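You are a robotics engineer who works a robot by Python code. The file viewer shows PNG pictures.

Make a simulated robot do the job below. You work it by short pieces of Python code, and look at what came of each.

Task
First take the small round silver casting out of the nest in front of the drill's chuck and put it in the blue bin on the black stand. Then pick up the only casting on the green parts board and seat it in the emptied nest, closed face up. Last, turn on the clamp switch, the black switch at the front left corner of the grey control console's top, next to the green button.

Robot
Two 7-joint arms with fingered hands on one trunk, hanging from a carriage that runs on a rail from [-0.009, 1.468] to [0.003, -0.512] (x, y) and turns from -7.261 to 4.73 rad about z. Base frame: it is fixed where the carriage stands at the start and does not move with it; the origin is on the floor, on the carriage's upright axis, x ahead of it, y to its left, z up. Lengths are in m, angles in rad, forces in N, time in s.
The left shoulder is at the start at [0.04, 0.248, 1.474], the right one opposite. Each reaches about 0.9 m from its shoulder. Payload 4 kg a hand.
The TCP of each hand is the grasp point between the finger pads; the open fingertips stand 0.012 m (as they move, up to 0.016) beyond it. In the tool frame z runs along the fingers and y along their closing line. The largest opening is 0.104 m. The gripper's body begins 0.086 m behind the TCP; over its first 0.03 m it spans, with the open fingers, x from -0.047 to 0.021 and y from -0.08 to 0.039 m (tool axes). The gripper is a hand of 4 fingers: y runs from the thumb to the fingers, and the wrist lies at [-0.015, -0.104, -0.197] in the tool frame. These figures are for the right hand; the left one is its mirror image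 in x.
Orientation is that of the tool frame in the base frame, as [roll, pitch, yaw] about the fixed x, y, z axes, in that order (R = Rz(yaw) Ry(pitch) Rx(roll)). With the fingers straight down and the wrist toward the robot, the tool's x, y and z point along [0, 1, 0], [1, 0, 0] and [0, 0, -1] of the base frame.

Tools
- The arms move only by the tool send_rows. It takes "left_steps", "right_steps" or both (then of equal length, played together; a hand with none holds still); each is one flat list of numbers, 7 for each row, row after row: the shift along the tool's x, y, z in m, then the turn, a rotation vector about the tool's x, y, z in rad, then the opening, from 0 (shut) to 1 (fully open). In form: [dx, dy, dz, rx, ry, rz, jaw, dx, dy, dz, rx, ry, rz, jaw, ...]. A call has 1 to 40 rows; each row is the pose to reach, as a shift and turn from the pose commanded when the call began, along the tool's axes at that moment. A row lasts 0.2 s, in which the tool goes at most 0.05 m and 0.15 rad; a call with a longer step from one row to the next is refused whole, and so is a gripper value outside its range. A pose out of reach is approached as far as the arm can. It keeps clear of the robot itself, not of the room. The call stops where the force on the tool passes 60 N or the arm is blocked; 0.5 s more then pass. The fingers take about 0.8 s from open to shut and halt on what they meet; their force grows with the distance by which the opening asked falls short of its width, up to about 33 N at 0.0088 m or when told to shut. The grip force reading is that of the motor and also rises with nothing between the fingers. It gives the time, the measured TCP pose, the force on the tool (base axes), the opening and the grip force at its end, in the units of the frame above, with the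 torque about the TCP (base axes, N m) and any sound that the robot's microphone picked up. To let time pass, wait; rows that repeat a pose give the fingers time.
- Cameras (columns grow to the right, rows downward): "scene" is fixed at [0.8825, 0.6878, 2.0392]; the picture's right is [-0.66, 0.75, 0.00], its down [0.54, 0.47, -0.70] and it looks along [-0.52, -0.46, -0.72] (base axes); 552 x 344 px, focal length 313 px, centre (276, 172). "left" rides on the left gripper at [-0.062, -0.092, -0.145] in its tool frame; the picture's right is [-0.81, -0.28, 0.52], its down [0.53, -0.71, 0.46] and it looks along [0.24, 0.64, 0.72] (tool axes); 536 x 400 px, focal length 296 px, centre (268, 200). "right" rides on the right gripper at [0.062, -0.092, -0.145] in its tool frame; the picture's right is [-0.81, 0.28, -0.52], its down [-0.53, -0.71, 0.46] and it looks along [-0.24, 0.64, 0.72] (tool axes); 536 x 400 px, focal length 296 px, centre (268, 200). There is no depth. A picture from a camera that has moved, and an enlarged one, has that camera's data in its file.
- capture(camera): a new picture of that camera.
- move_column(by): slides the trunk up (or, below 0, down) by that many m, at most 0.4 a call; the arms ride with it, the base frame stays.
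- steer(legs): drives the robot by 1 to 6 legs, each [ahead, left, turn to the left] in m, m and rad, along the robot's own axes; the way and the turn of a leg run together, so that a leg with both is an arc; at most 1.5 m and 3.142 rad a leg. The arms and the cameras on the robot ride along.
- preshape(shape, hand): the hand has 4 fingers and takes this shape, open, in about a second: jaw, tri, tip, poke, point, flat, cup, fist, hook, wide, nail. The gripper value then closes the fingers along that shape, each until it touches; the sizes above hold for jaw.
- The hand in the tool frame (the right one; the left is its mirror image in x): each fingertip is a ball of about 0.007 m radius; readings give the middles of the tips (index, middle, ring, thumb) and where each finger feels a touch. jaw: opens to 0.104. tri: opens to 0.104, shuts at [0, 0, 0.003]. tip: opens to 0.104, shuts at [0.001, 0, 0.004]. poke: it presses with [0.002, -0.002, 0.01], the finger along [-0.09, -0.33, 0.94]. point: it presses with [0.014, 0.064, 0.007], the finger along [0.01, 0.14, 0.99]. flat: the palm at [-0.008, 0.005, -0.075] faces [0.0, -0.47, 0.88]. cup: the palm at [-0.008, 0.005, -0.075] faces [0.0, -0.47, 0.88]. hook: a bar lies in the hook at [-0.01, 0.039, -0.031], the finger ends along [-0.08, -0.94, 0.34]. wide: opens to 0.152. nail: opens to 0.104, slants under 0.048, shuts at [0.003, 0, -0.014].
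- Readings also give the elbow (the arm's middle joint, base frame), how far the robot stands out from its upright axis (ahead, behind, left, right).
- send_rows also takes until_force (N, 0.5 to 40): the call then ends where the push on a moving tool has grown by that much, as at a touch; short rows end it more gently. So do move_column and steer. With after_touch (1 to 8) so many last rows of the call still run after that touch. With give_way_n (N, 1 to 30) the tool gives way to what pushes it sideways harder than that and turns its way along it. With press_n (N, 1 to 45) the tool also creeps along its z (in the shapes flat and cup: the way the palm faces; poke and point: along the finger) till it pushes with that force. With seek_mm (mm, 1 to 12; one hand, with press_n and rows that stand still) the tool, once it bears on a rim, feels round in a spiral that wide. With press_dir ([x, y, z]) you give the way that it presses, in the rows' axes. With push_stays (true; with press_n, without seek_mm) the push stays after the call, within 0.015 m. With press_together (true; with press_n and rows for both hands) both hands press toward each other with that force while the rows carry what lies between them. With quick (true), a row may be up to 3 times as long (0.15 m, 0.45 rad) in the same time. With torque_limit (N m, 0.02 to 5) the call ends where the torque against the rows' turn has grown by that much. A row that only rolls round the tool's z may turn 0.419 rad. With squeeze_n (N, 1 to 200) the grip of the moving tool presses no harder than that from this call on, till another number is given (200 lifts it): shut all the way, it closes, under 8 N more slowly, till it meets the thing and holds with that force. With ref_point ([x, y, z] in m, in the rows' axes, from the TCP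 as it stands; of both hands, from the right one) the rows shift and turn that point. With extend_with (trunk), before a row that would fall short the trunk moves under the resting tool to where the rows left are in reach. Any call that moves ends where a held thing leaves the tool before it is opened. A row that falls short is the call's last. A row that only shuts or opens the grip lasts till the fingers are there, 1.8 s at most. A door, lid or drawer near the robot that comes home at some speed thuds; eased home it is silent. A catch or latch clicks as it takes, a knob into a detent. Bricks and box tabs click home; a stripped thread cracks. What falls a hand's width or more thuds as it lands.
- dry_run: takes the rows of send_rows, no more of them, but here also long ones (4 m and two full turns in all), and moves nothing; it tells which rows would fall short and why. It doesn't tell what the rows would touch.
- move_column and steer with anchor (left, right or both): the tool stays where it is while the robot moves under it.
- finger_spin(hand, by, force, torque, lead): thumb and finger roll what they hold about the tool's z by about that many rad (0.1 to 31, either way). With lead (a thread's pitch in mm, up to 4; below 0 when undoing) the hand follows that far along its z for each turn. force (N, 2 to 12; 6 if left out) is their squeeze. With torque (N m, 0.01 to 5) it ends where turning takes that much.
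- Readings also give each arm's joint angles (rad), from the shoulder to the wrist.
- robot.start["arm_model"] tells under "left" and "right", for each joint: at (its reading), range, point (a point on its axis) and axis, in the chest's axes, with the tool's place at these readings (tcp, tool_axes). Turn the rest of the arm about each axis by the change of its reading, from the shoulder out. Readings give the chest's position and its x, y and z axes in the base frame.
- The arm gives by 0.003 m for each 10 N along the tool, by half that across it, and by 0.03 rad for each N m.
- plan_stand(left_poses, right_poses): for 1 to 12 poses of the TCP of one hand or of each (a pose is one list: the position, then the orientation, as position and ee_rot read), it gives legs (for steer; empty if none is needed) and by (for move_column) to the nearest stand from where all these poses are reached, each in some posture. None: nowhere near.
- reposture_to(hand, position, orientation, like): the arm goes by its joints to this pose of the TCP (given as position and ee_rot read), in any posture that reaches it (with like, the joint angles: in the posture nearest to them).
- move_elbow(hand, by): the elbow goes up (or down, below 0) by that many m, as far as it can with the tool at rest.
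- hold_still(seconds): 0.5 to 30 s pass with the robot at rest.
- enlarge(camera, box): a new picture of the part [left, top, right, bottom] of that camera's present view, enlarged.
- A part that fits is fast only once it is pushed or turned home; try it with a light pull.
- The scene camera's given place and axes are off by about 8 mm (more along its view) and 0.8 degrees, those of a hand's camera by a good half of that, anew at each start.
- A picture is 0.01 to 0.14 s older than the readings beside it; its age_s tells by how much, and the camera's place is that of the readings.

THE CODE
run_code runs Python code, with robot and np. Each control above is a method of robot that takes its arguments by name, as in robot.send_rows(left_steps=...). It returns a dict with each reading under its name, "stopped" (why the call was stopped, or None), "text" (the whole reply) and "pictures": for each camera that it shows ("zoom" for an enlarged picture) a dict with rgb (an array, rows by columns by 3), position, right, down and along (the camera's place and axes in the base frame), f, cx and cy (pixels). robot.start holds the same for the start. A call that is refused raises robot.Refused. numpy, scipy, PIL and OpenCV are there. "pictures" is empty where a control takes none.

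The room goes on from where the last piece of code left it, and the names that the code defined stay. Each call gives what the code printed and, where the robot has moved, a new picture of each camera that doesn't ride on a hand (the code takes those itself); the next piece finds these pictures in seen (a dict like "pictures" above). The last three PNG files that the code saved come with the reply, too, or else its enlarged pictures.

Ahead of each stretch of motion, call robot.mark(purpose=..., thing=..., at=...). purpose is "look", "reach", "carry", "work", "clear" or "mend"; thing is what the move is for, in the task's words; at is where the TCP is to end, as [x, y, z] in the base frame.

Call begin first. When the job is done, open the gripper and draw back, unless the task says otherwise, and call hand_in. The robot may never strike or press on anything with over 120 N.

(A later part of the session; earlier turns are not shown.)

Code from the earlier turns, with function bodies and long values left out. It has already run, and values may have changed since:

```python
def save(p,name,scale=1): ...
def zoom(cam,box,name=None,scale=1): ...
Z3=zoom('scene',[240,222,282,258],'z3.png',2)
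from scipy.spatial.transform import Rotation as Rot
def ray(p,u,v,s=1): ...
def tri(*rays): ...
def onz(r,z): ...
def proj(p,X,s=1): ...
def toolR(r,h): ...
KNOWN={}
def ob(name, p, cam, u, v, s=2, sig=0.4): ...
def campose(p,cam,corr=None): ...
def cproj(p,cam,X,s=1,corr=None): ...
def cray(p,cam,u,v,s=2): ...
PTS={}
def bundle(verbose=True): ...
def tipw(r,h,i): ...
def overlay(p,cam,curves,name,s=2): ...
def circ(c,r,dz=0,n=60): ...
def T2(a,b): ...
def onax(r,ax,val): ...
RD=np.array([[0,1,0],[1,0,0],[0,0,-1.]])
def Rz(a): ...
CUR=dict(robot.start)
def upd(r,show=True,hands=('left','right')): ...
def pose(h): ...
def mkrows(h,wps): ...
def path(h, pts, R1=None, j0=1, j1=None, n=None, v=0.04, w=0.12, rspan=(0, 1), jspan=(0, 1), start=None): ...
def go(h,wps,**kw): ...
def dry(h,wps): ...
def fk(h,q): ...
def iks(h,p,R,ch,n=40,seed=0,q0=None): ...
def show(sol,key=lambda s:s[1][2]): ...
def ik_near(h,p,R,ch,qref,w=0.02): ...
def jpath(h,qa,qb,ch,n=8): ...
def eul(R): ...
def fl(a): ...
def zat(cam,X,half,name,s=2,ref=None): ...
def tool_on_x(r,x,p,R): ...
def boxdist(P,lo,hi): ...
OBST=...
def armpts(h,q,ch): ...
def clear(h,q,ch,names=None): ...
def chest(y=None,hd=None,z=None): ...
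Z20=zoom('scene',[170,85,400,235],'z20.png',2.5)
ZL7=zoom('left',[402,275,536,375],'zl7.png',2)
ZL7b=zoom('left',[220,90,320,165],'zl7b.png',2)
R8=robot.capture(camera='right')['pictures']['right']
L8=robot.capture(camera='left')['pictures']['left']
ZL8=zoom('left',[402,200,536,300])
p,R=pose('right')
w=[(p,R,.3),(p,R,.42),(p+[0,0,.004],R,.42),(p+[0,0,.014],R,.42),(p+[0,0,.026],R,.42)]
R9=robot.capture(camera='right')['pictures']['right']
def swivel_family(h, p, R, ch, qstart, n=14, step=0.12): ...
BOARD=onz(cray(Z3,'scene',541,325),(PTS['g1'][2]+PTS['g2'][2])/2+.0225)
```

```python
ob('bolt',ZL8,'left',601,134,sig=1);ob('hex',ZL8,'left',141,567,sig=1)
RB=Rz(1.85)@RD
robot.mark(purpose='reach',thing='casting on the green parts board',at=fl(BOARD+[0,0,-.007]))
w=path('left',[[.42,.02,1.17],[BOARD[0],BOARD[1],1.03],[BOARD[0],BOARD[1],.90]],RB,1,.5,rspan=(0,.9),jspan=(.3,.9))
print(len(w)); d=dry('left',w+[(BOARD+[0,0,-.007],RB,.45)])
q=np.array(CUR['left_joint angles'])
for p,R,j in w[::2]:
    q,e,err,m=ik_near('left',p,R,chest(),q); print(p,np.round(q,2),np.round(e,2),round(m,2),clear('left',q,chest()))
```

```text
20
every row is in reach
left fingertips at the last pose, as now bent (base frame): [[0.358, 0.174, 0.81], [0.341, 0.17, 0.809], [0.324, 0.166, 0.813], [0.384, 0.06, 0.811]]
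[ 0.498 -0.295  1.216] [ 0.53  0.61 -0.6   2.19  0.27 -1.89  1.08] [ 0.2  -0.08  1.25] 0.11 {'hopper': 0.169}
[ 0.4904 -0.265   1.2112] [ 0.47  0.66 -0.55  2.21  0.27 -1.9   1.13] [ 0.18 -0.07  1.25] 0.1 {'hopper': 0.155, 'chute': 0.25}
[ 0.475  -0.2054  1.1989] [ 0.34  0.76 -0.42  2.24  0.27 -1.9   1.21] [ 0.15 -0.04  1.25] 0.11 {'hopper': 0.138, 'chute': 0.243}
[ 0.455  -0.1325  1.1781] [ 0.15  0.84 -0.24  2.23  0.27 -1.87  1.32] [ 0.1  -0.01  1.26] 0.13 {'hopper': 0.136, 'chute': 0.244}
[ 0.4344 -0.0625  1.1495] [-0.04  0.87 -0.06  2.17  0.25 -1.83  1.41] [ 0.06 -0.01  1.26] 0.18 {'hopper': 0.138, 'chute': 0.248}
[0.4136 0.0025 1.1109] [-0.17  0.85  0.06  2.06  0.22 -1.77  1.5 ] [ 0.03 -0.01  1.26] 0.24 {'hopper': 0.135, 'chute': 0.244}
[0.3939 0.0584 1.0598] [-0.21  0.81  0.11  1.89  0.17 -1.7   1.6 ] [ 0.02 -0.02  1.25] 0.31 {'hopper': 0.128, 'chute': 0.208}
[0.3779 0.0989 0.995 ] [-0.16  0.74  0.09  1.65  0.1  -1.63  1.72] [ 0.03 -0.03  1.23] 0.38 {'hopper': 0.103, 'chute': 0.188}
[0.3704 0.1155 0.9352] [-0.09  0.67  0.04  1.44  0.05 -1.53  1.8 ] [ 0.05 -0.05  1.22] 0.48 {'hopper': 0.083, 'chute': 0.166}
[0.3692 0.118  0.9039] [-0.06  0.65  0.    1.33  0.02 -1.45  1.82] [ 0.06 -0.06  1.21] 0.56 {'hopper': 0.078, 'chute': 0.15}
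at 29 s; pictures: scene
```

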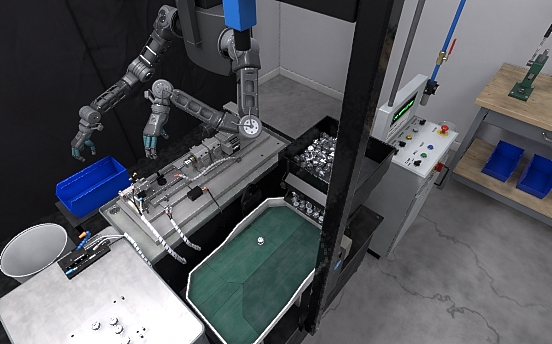

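```python
r=upd(robot.preshape(shape='tri',hand='left'),show=False)
w=path('left',[[.44,.02,1.17],[BOARD[0],BOARD[1],1.03],[BOARD[0],BOARD[1],.90]],RB,1,.5,rspan=(0,.9),jspan=(.3,.9),n=17)
r=go('left',w)
print(clear('left',np.array(CUR['left_joint angles']),chest()))
L10=robot.capture(camera='left')['pictures']['left']; save(L10,'l10.png',2)
ZL10=zat('left',BOARD,50,'zl10.png',ref=L10); print(cproj(ZL10,'left',BOARD,2))
Zs10=zoom('scene',[200,90,400,260],'zs10.png',2)
```

```text
clock: 34.0
left_position: [0.3689, 0.1168, 0.9015]
left_ee_rot: [-3.14, 0.0, -2.866]
left_wrist_force: [0.1, 0.3, 1.0]
left_moment: [-0.02, -0.06, 0.03]
left_finger_gap: 0.0511
left_grasp_force: 0.1
left_shape: tri
left_fingertips: [[-0.0093, 0.0328, 0.0039], [0.0095, 0.0335, 0.0048], [0.025, -0.0068, -0.0555], [-0.0004, -0.0337, 0.0023]]
left_joint angles: [-0.051, 0.674, -0.045, 1.316, 0.054, -1.433, 1.85]
left_elbow: [0.0608, -0.0507, 1.2184]
right_position: [0.6538, -0.8535, 0.9269]
right_ee_rot: [3.14, 0.006, 1.573]
right_wrist_force: [0.2, 0.7, 0.4]
right_moment: [0.01, -0.05, 0.0]
right_finger_gap: 0.0431
right_grasp_force: 0.0
right_shape: tri
right_fingertips: [[0.0082, 0.0291, 0.0043], [-0.0091, 0.0284, 0.0043], [-0.0249, -0.0065, -0.0548], [0.0005, -0.0295, 0.0033]]
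right_joint angles: [0.497, 0.468, -0.469, 0.99, 0.525, -0.703, 0.152]
right_elbow: [0.2131, -0.8822, 1.2269]
left joints allow a turn about the tool's z of: [1.571, -1.396]
trunk travel left (down, up): [-0.596, 0.167]
robot x, y, heading: [0.0068, -0.5031, 0.016]
stands out: [0.711, 0.094, 0.68, 0.459]
chest position: [0.0034, -0.5021, 1.4745]
chest axes: [[1.0, 0.0079, -0.0001], [-0.0079, 1.0, 0.0], [0.0001, 0.0, 1.0]]
{'hopper': 0.079, 'chute': 0.152}
zl10.png (400, 536, 3) {'f': 1182.0, 'cx': 68.0, 'cy': -140.0}
[542.4697 405.1821]
zs10.png (344, 552, 3) {'f': 634.1, 'cx': 227.4, 'cy': 165.9}
at 34 s; pictures: scene, l10.png, zl10.png, zs10.png
```

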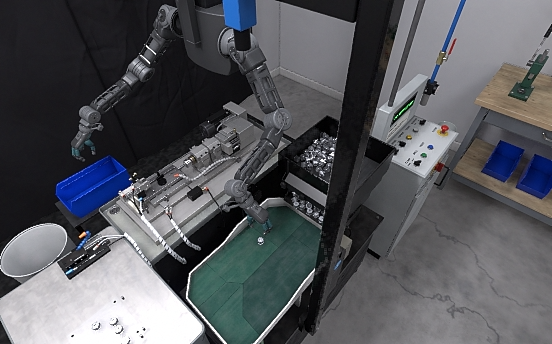

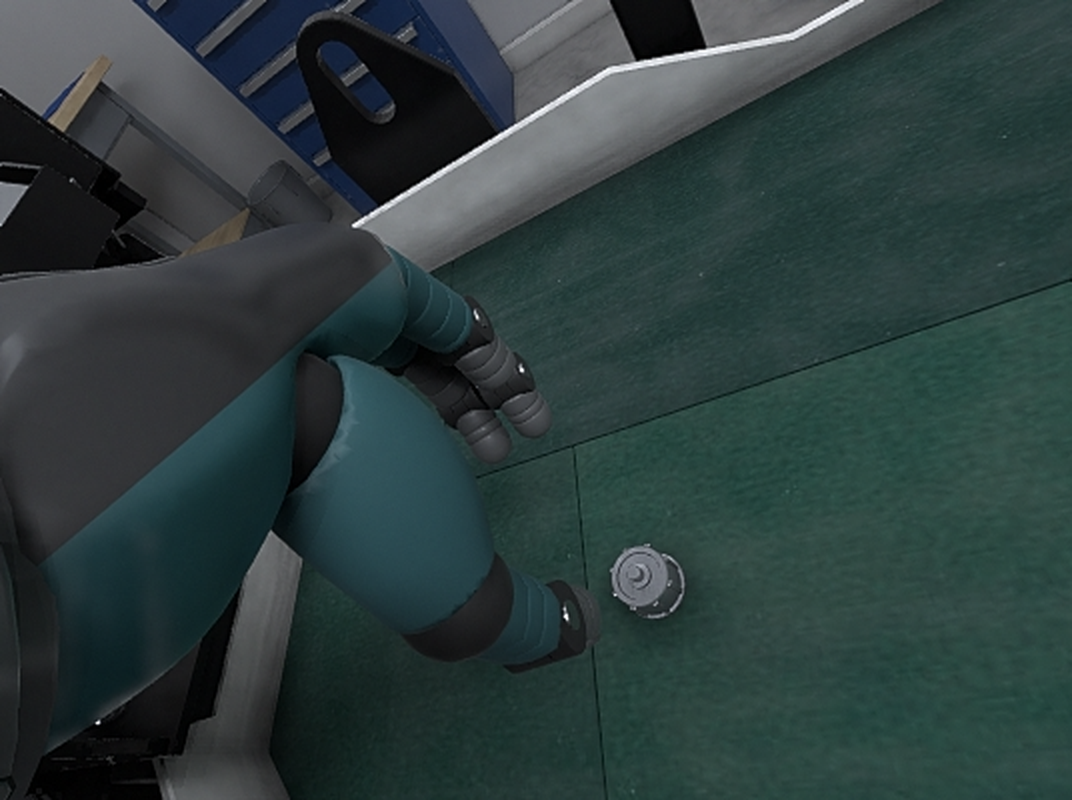

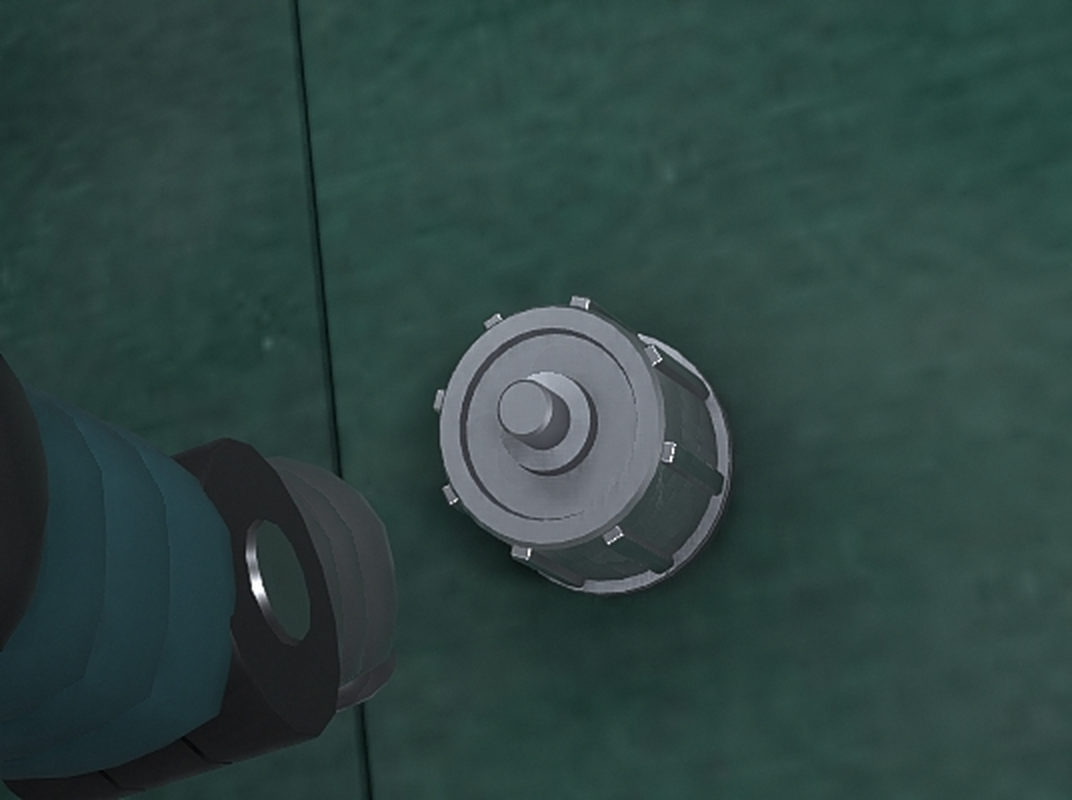

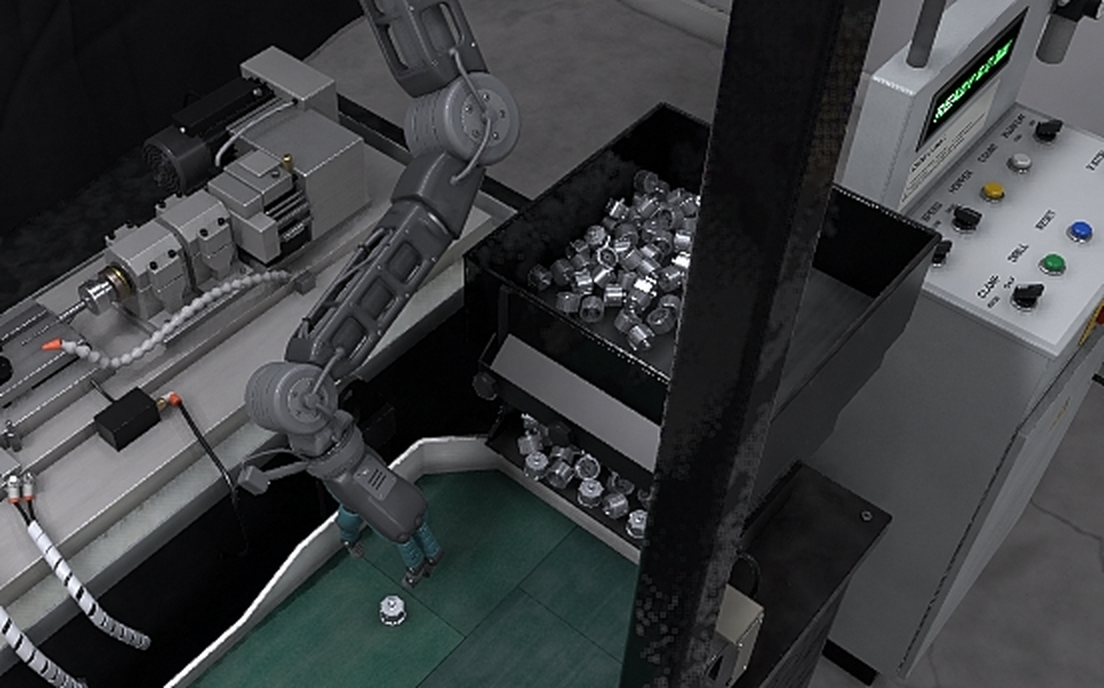

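```python
ZL10b=zoom('left',[215,180,315,255],'zl10b.png',2)
ob('bc',Z3,'scene',541,325,sig=.15);ob('bc',ZL10,'left',524,407,sig=.7)
ob('g3',Z3,'scene',889,488,sig=.2);ob('g3',L10,'left',574,445,sig=.8)
bundle(['bc','g1','g2','g3','knob'])
overlay(ZL10b,'left',[np.array([tipw(CUR,'left',i) for i in (0,1)])],'zl10b.png')
k=PTS['bc']
overlay(ZL10,'left',[circ(k,.0122,-.0055),circ(k,.014,-.0222),circ(k,.0025,0)],'o1.png')
print('lug',onax(cray(Z20,'scene',495,563,2.5),1,-.03),onax(cray(Z20,'scene',495,563,2.5),1,-.08))
```

```text
zl10b.png (400, 536, 3) {'f': 1576.0, 'cx': 284.0, 'cy': 106.7}
knob [ 0.4885 -0.4386  0.9181] sd [0.0008 0.0006 0.0014] [('s', 0.09), ('r', 0.24), ('r', 0.47), ('r', 0.51)]
g1 [0.5579 0.1998 0.7973] sd [0.001  0.0014 0.0026] [('s', 0.02), ('l', 0.01)]
g2 [0.6486 0.2927 0.7964] sd [0.0012 0.0016 0.0025] [('s', 0.06), ('l', 0.03)]
bc [0.368  0.1181 0.8202] sd [0.0013 0.0008 0.0026] [('s', 0.05), ('l', 0.2)]
g3 [0.3352 0.1985 0.7959] sd [0.0014 0.0012 0.0024] [('s', 0.04), ('l', 0.14)]
scene [-0.0054 -0.0052 -0.002  -0.0041 -0.0121 -0.0069] [0.0038 0.0042 0.0039 0.0029 0.0026 0.0018]
left [ 0.0012  0.0001  0.0031  0.0009 -0.0031  0.0008] [0.0011 0.0011 0.001  0.0019 0.0021 0.0021]
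right [ 0.0027  0.0016 -0.004  -0.0013  0.0007  0.009 ] [0.0007 0.0007 0.0015 0.0016 0.0019 0.0016]
lug [ 0.265 -0.03   1.   ] [ 0.2215 -0.08    0.9267]
at 34 s; pictures: zl10b.png, o1.png
```

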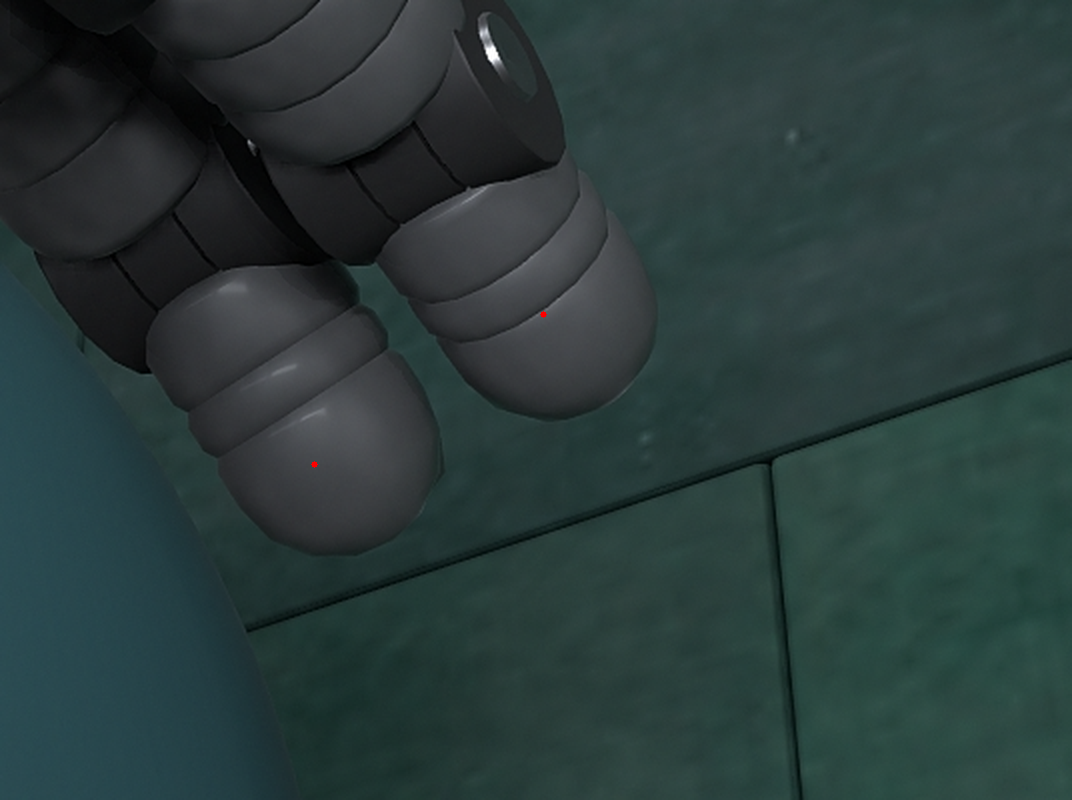

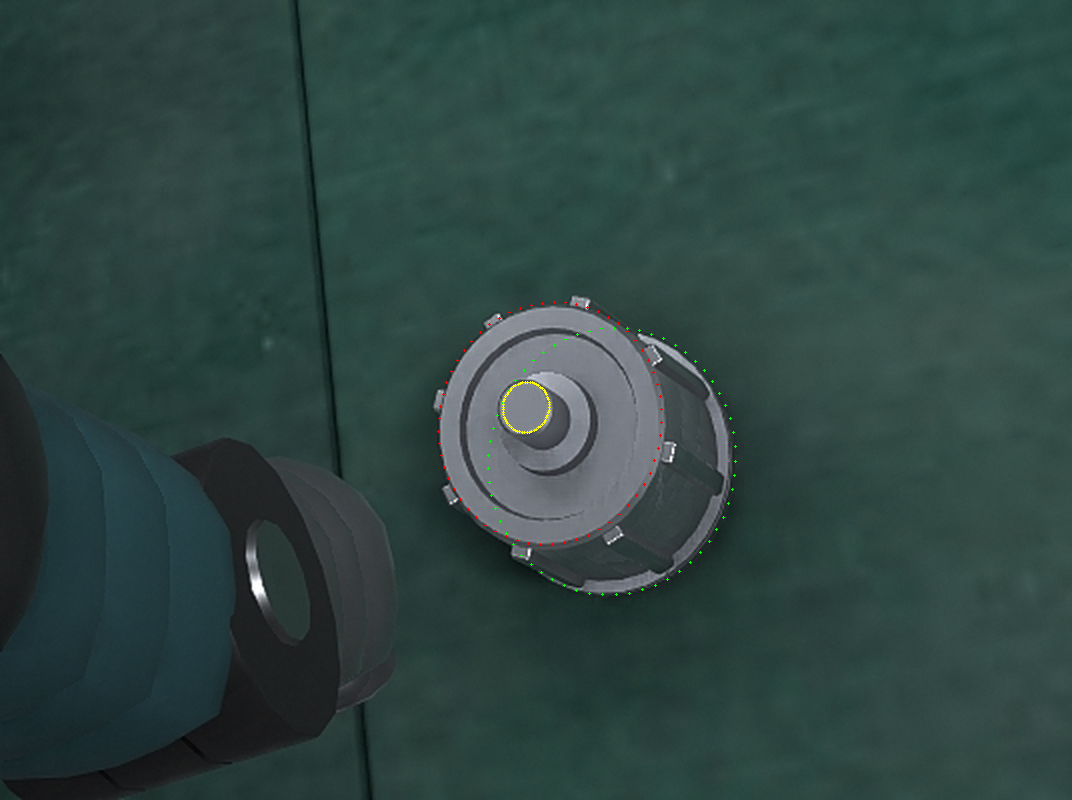

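```python
for n,i,uv in [('Li3',0,(548,312)),('Lm3',1,(330,445))]:
    KNOWN[n]=(tipw(CUR,'left',i),0.0008); ob(n,ZL10b,'left',*uv,sig=.6)
bundle(['bc','g3','knob'])
print('far lug',onax(cray(L10,'left',335,12),1,.44),onax(cray(L10,'left',335,12),1,.48))
BOARD=PTS['bc'].copy()
PB=BOARD-0.0005*RB[:,1]+[0,0,-0.0065]; print(PB)
robot.mark(purpose='reach',thing='casting on the green parts board',at=fl(PB))
w=path('left',[PB+[0,0,.05],PB+[0,0,.012]],RB,.5,.42,n=5)
r=go('left',w,)
print(clear('left',np.array(CUR['left_joint angles']),chest()))
L11=robot.capture(camera='left')['pictures']['left']
ZL11=zat('left',BOARD,55,'zl11.png',ref=L11); print(cproj(ZL11,'left',BOARD,2))
Zs11=zat('scene',BOARD+[0,0,.02],14,'zs11.png')
```

```text
knob [ 0.4883 -0.4385  0.9183] sd [0.0007 0.0005 0.0013] [('s', 0.09), ('r', 0.23), ('r', 0.48), ('r', 0.5)]
bc [0.3674 0.118  0.8197] sd [0.0011 0.0008 0.0024] [('s', 0.06), ('l', 0.23)]
g3 [0.3346 0.1985 0.7955] sd [0.0013 0.0012 0.0023] [('s', 0.04), ('l', 0.15)]
scene [-0.0054 -0.0051 -0.0025 -0.0038 -0.0119 -0.0071] [0.0038 0.0042 0.0038 0.0028 0.0026 0.0018]
left [ 0.0006  0.0005  0.003   0.0012 -0.0024 -0.    ] [0.0007 0.0007 0.001  0.0017 0.0018 0.0019]
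right [ 0.0026  0.0015 -0.0043 -0.0014  0.0007  0.0088] [0.0006 0.0007 0.0015 0.0016 0.0019 0.0016]
far lug [0.2795 0.44   0.9565] [0.2618 0.48   0.9476]
[0.3676 0.1175 0.8132]
clock: 35.5
left_position: [0.3672, 0.1178, 0.8258]
left_ee_rot: [3.141, 0.0, -2.864]
left_wrist_force: [-0.1, 0.5, -0.6]
left_moment: [0.0, -0.02, 0.02]
left_finger_gap: 0.043
left_grasp_force: 0.1
left_shape: tri
left_fingertips: [[-0.0087, 0.0288, 0.004], [0.0083, 0.029, 0.004], [0.025, -0.0068, -0.0555], [-0.0009, -0.0305, 0.0029]]
left_joint angles: [0.082, 0.574, -0.124, 0.984, -0.037, -1.218, 1.885]
left_elbow: [0.0938, -0.0804, 1.2021]
right_position: [0.6537, -0.8535, 0.9269]
right_ee_rot: [3.14, 0.006, 1.573]
right_wrist_force: [-1.3, 0.2, -0.4]
right_moment: [0.0, -0.01, -0.01]
right_finger_gap: 0.0431
right_grasp_force: 0.0
right_shape: tri
right_fingertips: [[0.0082, 0.0291, 0.0043], [-0.0091, 0.0284, 0.0043], [-0.0249, -0.0065, -0.0548], [0.0005, -0.0295, 0.0033]]
right_joint angles: [0.497, 0.468, -0.469, 0.99, 0.525, -0.703, 0.152]
right_elbow: [0.2131, -0.8822, 1.2269]
left joints allow a turn about the tool's z of: [2.443, -0.698]
trunk travel left (down, up): [-0.596, 0.167]
robot x, y, heading: [0.0068, -0.5031, 0.016]
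stands out: [0.711, 0.094, 0.679, 0.458]
chest position: [0.0034, -0.5021, 1.4745]
chest axes: [[1.0, 0.0079, 0.0], [-0.0079, 1.0, 0.0], [0.0, 0.0, 1.0]]
{'hopper': 0.088, 'chute': 0.125}
zl11.png (400, 536, 3) {'f': 1074.6, 'cx': 266.2, 'cy': -18.2}
[538.667  401.3758]
zs11.png (344, 552, 3) {'f': 3843.9, 'cx': 478.4, 'cy': -613.1}
at 36 s; pictures: scene, zl11.png, zs11.png
```

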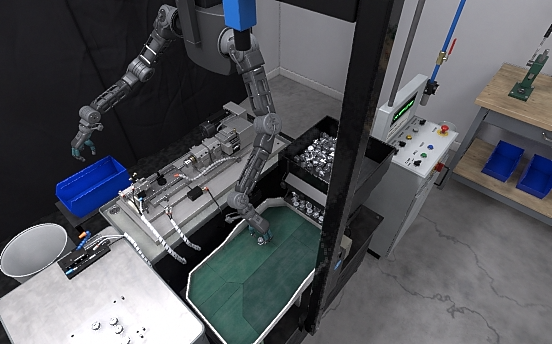

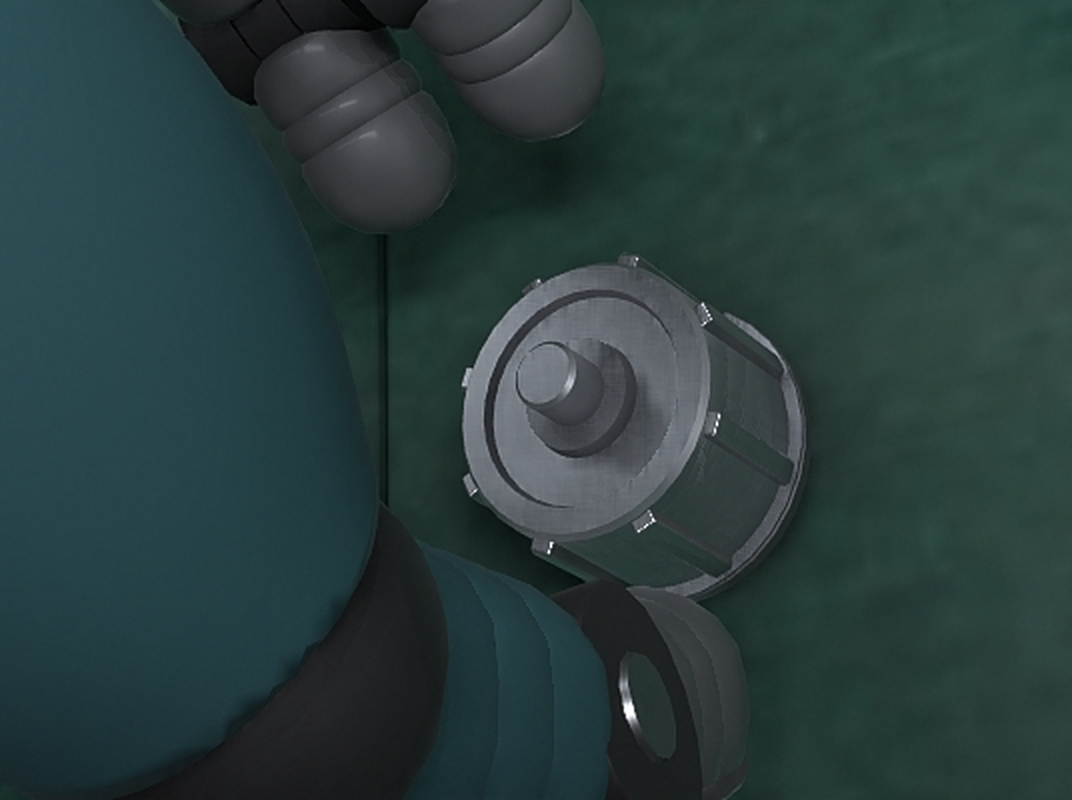

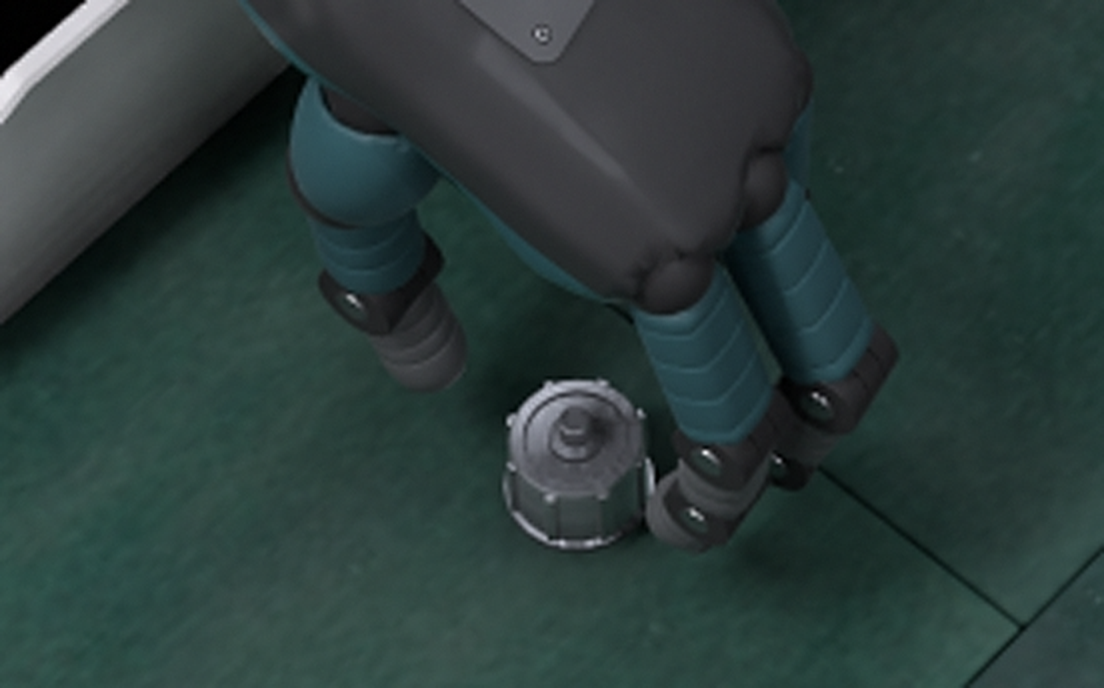

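```python
ob('bc',ZL11,'left',545,374,sig=.7)
for n,i,uv in [('Li4',0,(530,66)),('Lm4',1,(380,158))]:
    KNOWN[n]=(tipw(CUR,'left',i),0.0008); ob(n,ZL11,'left',*uv,sig=.6)
print(cproj(Zs11,'scene',tipw(CUR,'left',3),2),cproj(Zs11,'scene',tipw(CUR,'left',0),2))
ob('Li4',Zs11,'scene',686,511,sig=.25)
KNOWN['Lt4']=(tipw(CUR,'left',3),0.0008); ob('Lt4',Zs11,'scene',425,352,sig=.25)
bundle(['bc','g3','knob','Li4','Lt4'])
k=PTS['bc']
overlay(ZL11,'left',[circ(k,.0122,-.0055),circ(k,.014,-.0222),circ(k,.0025,0)],'o1.png')
overlay(Zs11,'scene',[circ(k,.0122,-.0055),circ(k,.014,-.0222),circ(k,.0025,0),np.array([tipw(CUR,'left',i) for i in (0,1,3)])],'o2.png')
```

```text
[426.6533 346.8761] [692.9659 506.3791]
knob [ 0.4882 -0.4384  0.9184] sd [0.0007 0.0005 0.0013] [('s', 0.09), ('r', 0.22), ('r', 0.48), ('r', 0.5)]
bc [0.3677 0.1186 0.8206] sd [0.0008 0.0007 0.0014] [('s', 0.01), ('l', 1.95), ('l', 1.09)]
g3 [0.3339 0.1984 0.7948] sd [0.0011 0.0009 0.0017] [('s', 0.06), ('l', 0.23)]
Li4 [0.3686 0.1483 0.8219] sd [0.0006 0.0006 0.0007] [('l', 0.34), ('s', 0.13)]
Lt4 [0.3766 0.0889 0.8227] sd [0.0007 0.0007 0.0008] [('s', 0.12)]
scene [-0.0056 -0.0055 -0.0032 -0.0039 -0.0116 -0.0073] [0.0038 0.0041 0.0029 0.0028 0.0026 0.0017]
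left [-0.0003  0.0015  0.0029  0.0023 -0.0011 -0.0017] [0.0006 0.0006 0.0009 0.0016 0.0017 0.0018]
right [ 0.0024  0.0013 -0.0047 -0.0015  0.001   0.0088] [0.0006 0.0007 0.0015 0.0016 0.0018 0.0016]
at 36 s; pictures: o1.png, o2.png
```

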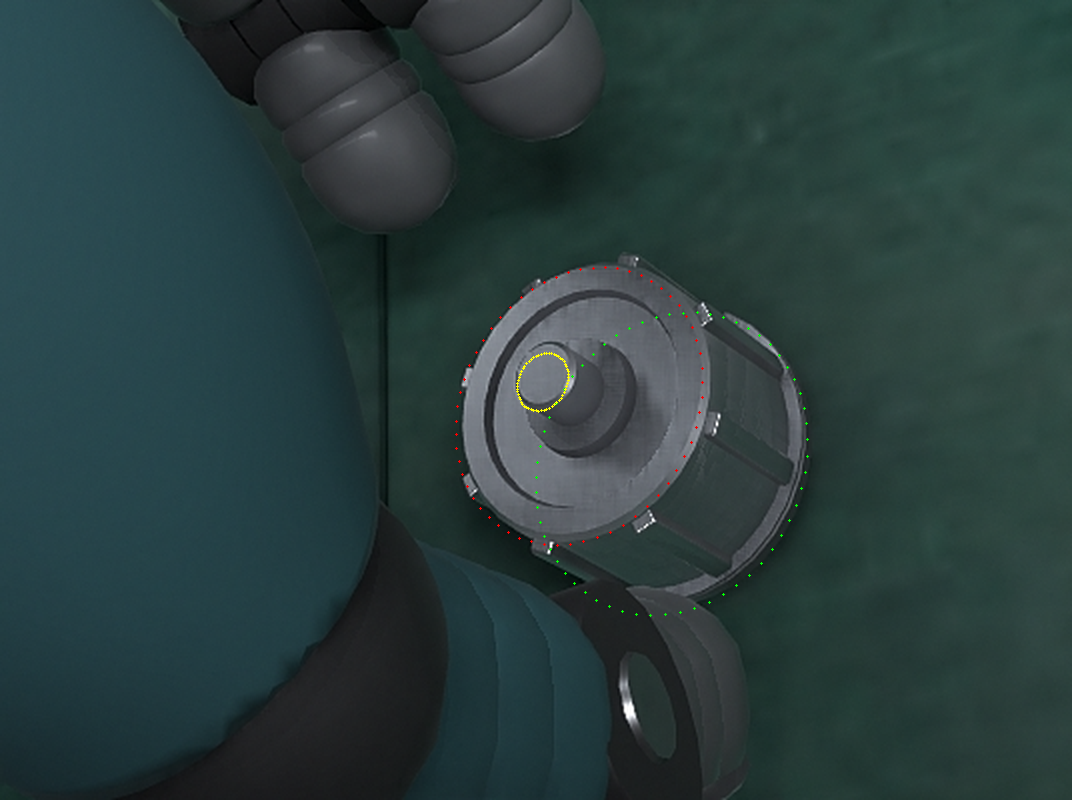

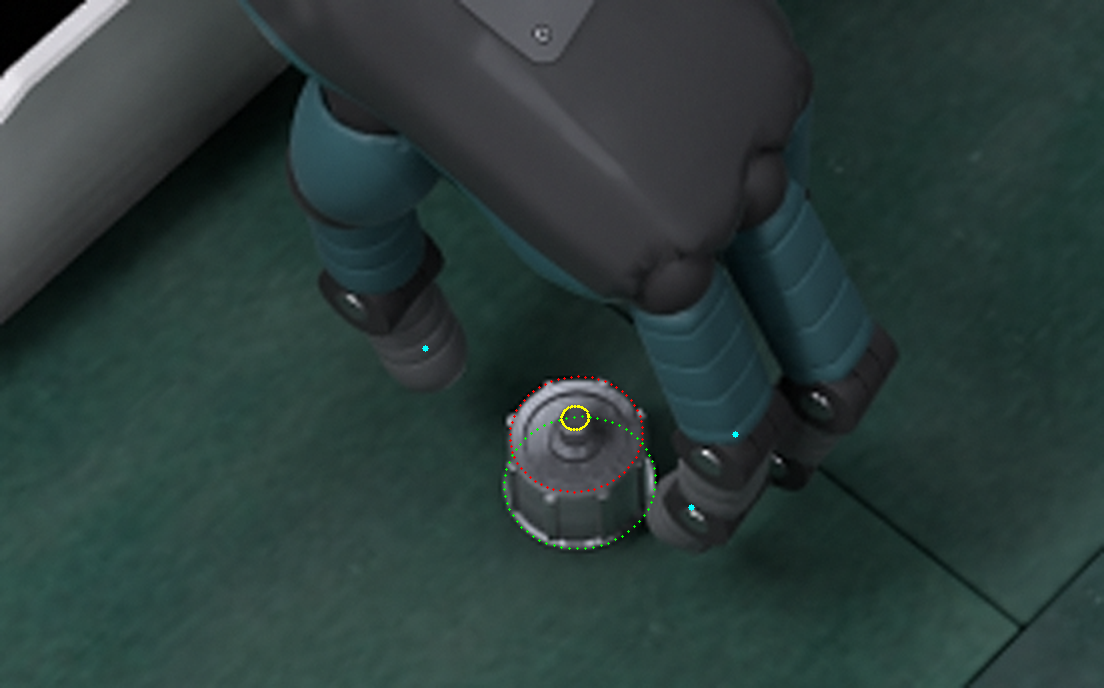

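```python
kk=onz(cray(ZL11,'left',545,374),0.8202); print(kk)
PB=(kk+PTS['bc'])/2-0.0005*RB[:,1]; PB[2]=0.8135; print(PB)
p,R=pose('left')
w=[(p+(PB-p)*u,RB,j) for u,j in [(.35,.38),(.75,.34),(1,.32)]]+[(PB,RB,0)]
r=go('left',w,squeeze_n=10)
L12=robot.capture(camera='left')['pictures']['left']
ZL12=zoom('left',[230,190,364,290],'zl12.png',2)
Zs12=zat('scene',BOARD+[0,0,.02],14,'zs12.png')
```

```text
[0.3678 0.1194 0.8202]
[0.3679 0.1185 0.8135]
clock: 37.4
left_position: [0.3683, 0.1189, 0.8128]
left_ee_rot: [3.141, 0.0, -2.856]
left_wrist_force: [0.6, -0.7, -0.9]
left_moment: [0.0, -0.01, 0.01]
left_finger_gap: 0.022
left_grasp_force: 6.7
left_shape: tri
left_fingertips: [[-0.0086, 0.0167, 0.0041], [0.0092, 0.0184, 0.0038], [0.0248, -0.0076, -0.0572], [-0.0001, -0.0195, 0.0032]]
left_touch: [[-0.0045, 0.0128, 0.0041], [0.0054, 0.0139, 0.0034], -, [-0.0004, -0.0134, 0.0028]]
left_joint angles: [0.122, 0.555, -0.136, 0.902, -0.054, -1.176, 1.895]
left_elbow: [0.1013, -0.0863, 1.2019]
right_position: [0.6538, -0.8536, 0.927]
right_ee_rot: [3.14, 0.006, 1.573]
right_wrist_force: [-0.7, -0.1, 0.3]
right_moment: [0.02, -0.04, 0.0]
right_finger_gap: 0.0431
right_grasp_force: 0.1
right_shape: tri
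right_fingertips: [[0.0082, 0.0291, 0.0043], [-0.0091, 0.0284, 0.0043], [-0.0249, -0.0065, -0.0548], [0.0005, -0.0295, 0.0033]]
right_joint angles: [0.497, 0.468, -0.469, 0.99, 0.525, -0.703, 0.152]
right_elbow: [0.2131, -0.8822, 1.2269]
left joints allow a turn about the tool's z of: [2.269, -0.524]
trunk travel left (down, up): [-0.596, 0.167]
robot x, y, heading: [0.0068, -0.5031, 0.016]
stands out: [0.711, 0.094, 0.673, 0.459]
chest position: [0.0034, -0.5021, 1.4745]
chest axes: [[1.0, 0.0079, 0.0], [-0.0079, 1.0, -0.0001], [0.0, 0.0001, 1.0]]
zl12.png (400, 536, 3) {'f': 1182.0, 'cx': 152.0, 'cy': 40.0}
zs12.png (344, 552, 3) {'f': 3843.9, 'cx': 478.4, 'cy': -613.1}
at 37 s; pictures: scene, zl12.png, zs12.png
```

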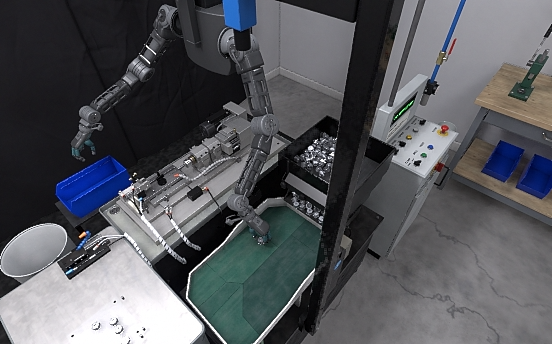

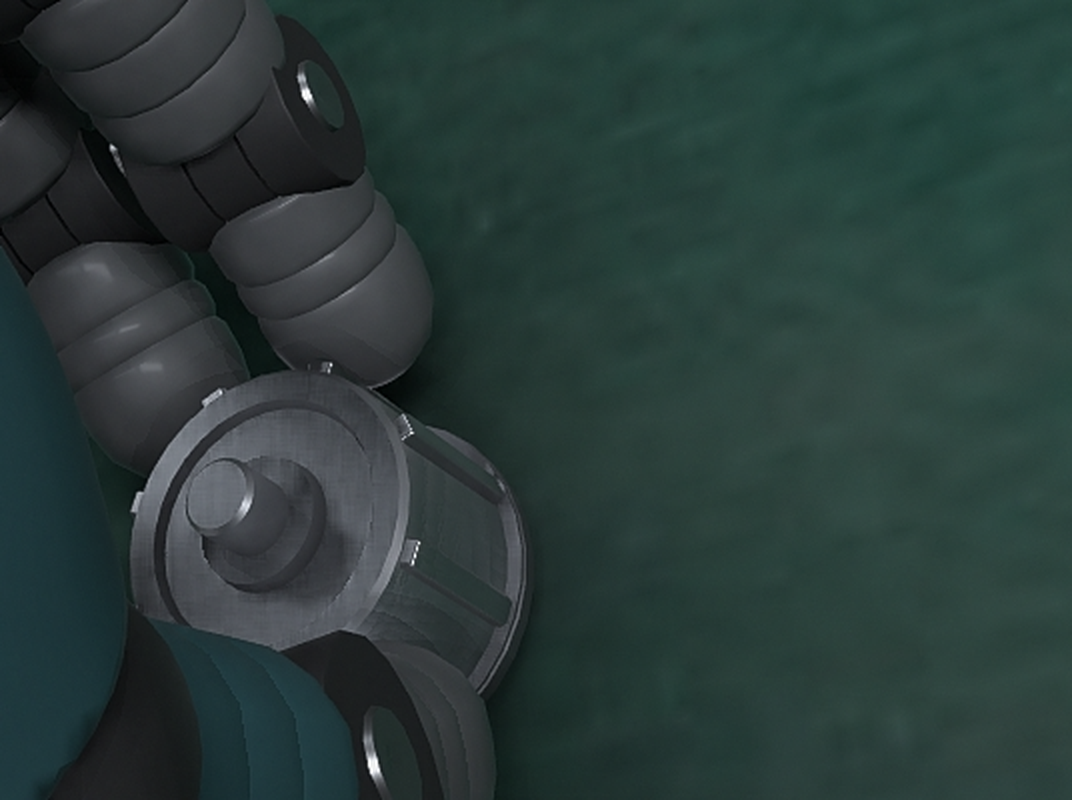

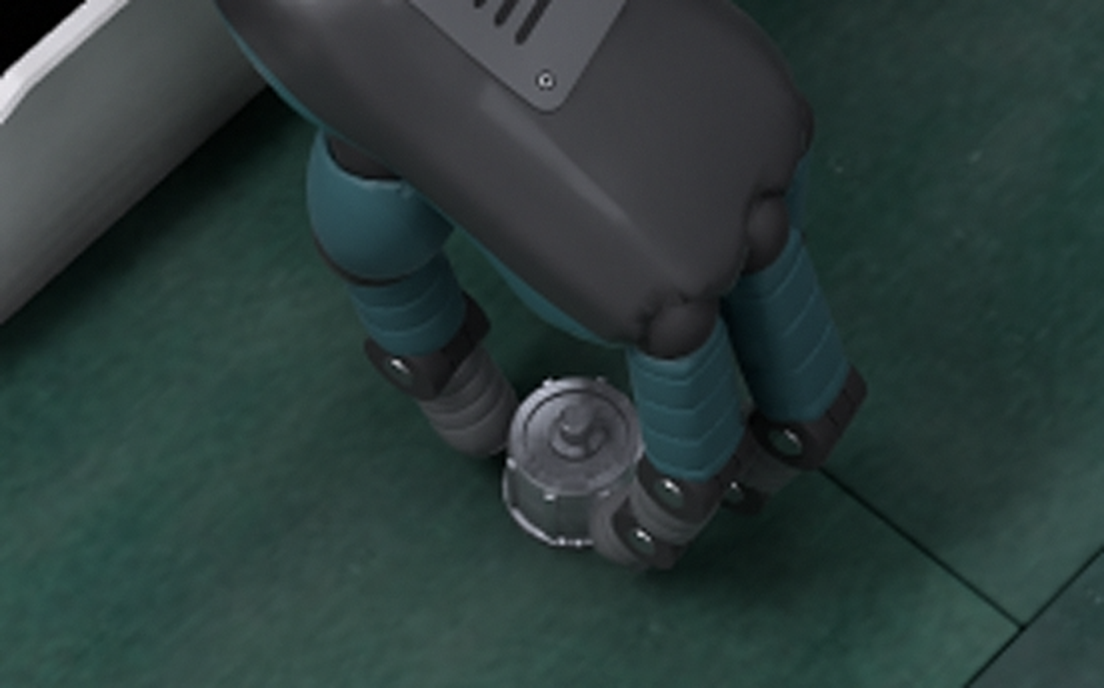

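```python
GRASP_L=pose('left')
NEST=PTS['knob'].copy()
TH=np.radians(37); RG=Rz(TH)@RD
PN=np.array([NEST[0],NEST[1],0.911])-0.0005*RG[:,1]
robot.mark(purpose='carry',thing='casting from the board to the nest',at=fl(PN))
p,R=pose('left')
w=[(p+[0,0,.003],R,0)]+path('left',[p+[0,0,.22],[.45,-.02,1.09],[.48,-.36,1.10],[PN[0],PN[1],1.08],[PN[0],PN[1],.955]],RG,0,0,rspan=(.08,.9),n=24,start=(p+[0,0,.003],R))
q=np.array(CUR['left_joint angles'])
for pp,RR_,j in w[::2]:
    q,e,err,m=ik_near('left',pp,RR_,chest(),q); print(pp,np.round(q,2),np.round(e,2),round(m,2),clear('left',q,chest()))
d=dry('left',w+[(PN,RG,0)])
```

```text
[0.3683 0.1189 0.8158] [ 0.12  0.56 -0.13  0.92 -0.05 -1.18  1.89] [ 0.1  -0.08  1.2 ] 0.82 {'hopper': 0.093, 'chute': 0.125}
[0.3684 0.1186 0.8302] [ 0.08  0.58 -0.12  1.   -0.03 -1.23  1.88] [ 0.09 -0.08  1.2 ] 0.77 {'hopper': 0.088, 'chute': 0.127}
[0.3707 0.1142 0.8729] [-0.    0.62 -0.07  1.2   0.01 -1.37  1.86] [ 0.07 -0.07  1.21] 0.64 {'hopper': 0.081, 'chute': 0.141}
[0.381  0.0907 0.9396] [-0.11  0.7  -0.03  1.5   0.06 -1.5   1.78] [ 0.04 -0.05  1.22] 0.51 {'hopper': 0.09, 'chute': 0.175}
[0.4007 0.0343 1.0009] [-0.14  0.74 -0.05  1.76  0.08 -1.64  1.71] [ 0.04 -0.04  1.23] 0.37 {'hopper': 0.117, 'chute': 0.21}
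[ 0.4213 -0.0399  1.0392] [-0.08  0.73 -0.15  1.93  0.06 -1.75  1.65] [ 0.05 -0.04  1.23] 0.26 {'hopper': 0.118, 'chute': 0.228}
[ 0.4398 -0.121   1.0614] [ 0.03  0.67 -0.32  2.02 -0.01 -1.83  1.59] [ 0.08 -0.06  1.21] 0.18 {'hopper': 0.119, 'chute': 0.22}
[ 0.4559 -0.205   1.0721] [ 0.15  0.57 -0.49  2.03 -0.08 -1.88  1.53] [ 0.11 -0.09  1.2 ] 0.12 {'hopper': 0.133, 'chute': 0.223, 'drill': 0.22}
[ 0.4695 -0.29    1.0719] [ 0.25  0.44 -0.66  1.98 -0.15 -1.89  1.48] [ 0.14 -0.13  1.19] 0.12 {'hopper': 0.162, 'chute': 0.24, 'drill': 0.181}
[ 0.4807 -0.3736  1.0551] [ 0.33  0.31 -0.81  1.86 -0.2  -1.82  1.44] [ 0.16 -0.18  1.18] 0.18 {'hopper': 0.204, 'drill': 0.168}
[ 0.4867 -0.4278  1.0109] [ 0.35  0.21 -0.9   1.69 -0.24 -1.7   1.46] [ 0.17 -0.21  1.18] 0.31 {'hopper': 0.235, 'drill': 0.155}
[ 0.4877 -0.4382  0.9694] [ 0.34  0.18 -0.93  1.56 -0.27 -1.6   1.52] [ 0.17 -0.22  1.18] 0.41 {'hopper': 0.245, 'drill': 0.138}
[ 0.4878 -0.4387  0.955 ] [ 0.34  0.17 -0.94  1.52 -0.28 -1.57  1.54] [ 0.17 -0.22  1.17] 0.44 {'hopper': 0.247, 'drill': 0.132}
every row is in reach
left fingertips at the last pose, as now bent (base frame): [[0.505, -0.437, 0.906], [0.495, -0.421, 0.906], [0.466, -0.424, 0.967], [0.471, -0.451, 0.907]]
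at 37 s; pictures: scene
```

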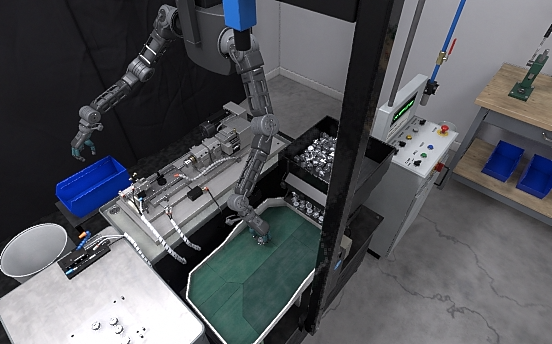

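```python
w=[(p+[0,0,.003],R,0)]+path('left',[p+[0,0,.2],[.46,-.02,1.05],[.48,-.36,1.05],[PN[0],PN[1],1.05],[PN[0],PN[1],.948]],RG,0,0,rspan=(.08,.9),n=23,start=(p+[0,0,.003],R))
r=go('left',w)
L13=robot.capture(camera='left')['pictures']['left']; save(L13,'l13.png',2)
ZL13=zoom('left',[230,200,390,320],'zl13.png',2)
Zs13=zat('scene',NEST+[0,0,.01],14,'zs13.png')
```

```text
clock: 42.8
left_position: [0.4855, -0.4397, 0.9458]
left_ee_rot: [-3.141, 0.001, 2.216]
left_wrist_force: [0.6, -0.4, 0.0]
left_moment: [0.0, -0.04, -0.01]
left_finger_gap: 0.0212
left_grasp_force: 9.7
left_shape: tri
left_fingertips: [[-0.0071, 0.0169, 0.0045], [0.0092, 0.0184, 0.0038], [0.0246, -0.0041, -0.0666], [0.001, -0.0183, 0.0028]]
left_touch: [[-0.0055, 0.0122, 0.004], [0.0073, 0.0142, 0.0043], -, [0.0011, -0.0128, 0.0027]]
left_joint angles: [0.328, 0.162, -0.934, 1.496, -0.288, -1.546, 1.543]
left_elbow: [0.1615, -0.2246, 1.1745]
right_position: [0.6538, -0.8534, 0.9269]
right_ee_rot: [3.14, 0.006, 1.573]
right_wrist_force: [0.7, -0.4, 0.8]
right_moment: [0.02, 0.01, 0.02]
right_finger_gap: 0.0431
right_grasp_force: 0.0
right_shape: tri
right_fingertips: [[0.0082, 0.0291, 0.0043], [-0.0091, 0.0284, 0.0043], [-0.0249, -0.0065, -0.0548], [0.0005, -0.0295, 0.0033]]
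right_joint angles: [0.497, 0.468, -0.469, 0.988, 0.525, -0.702, 0.152]
right_elbow: [0.2131, -0.8822, 1.2269]
left joints allow a turn about the tool's z of: [4.363, -0.873]
trunk travel left (down, up): [-0.596, 0.167]
robot x, y, heading: [0.0068, -0.5031, 0.016]
stands out: [0.711, 0.094, 0.353, 0.458]
chest position: [0.0034, -0.502, 1.4749]
chest axes: [[1.0, 0.0079, 0.0], [-0.0079, 1.0, 0.0], [0.0, 0.0, 1.0]]
zl13.png (400, 536, 3) {'f': 985.0, 'cx': 128.0, 'cy': 0.0}
zs13.png (344, 552, 3) {'f': 3843.9, 'cx': 1705.1, 'cy': 110.7}
at 43 s; pictures: scene, l13.png, zl13.png, zs13.png
```

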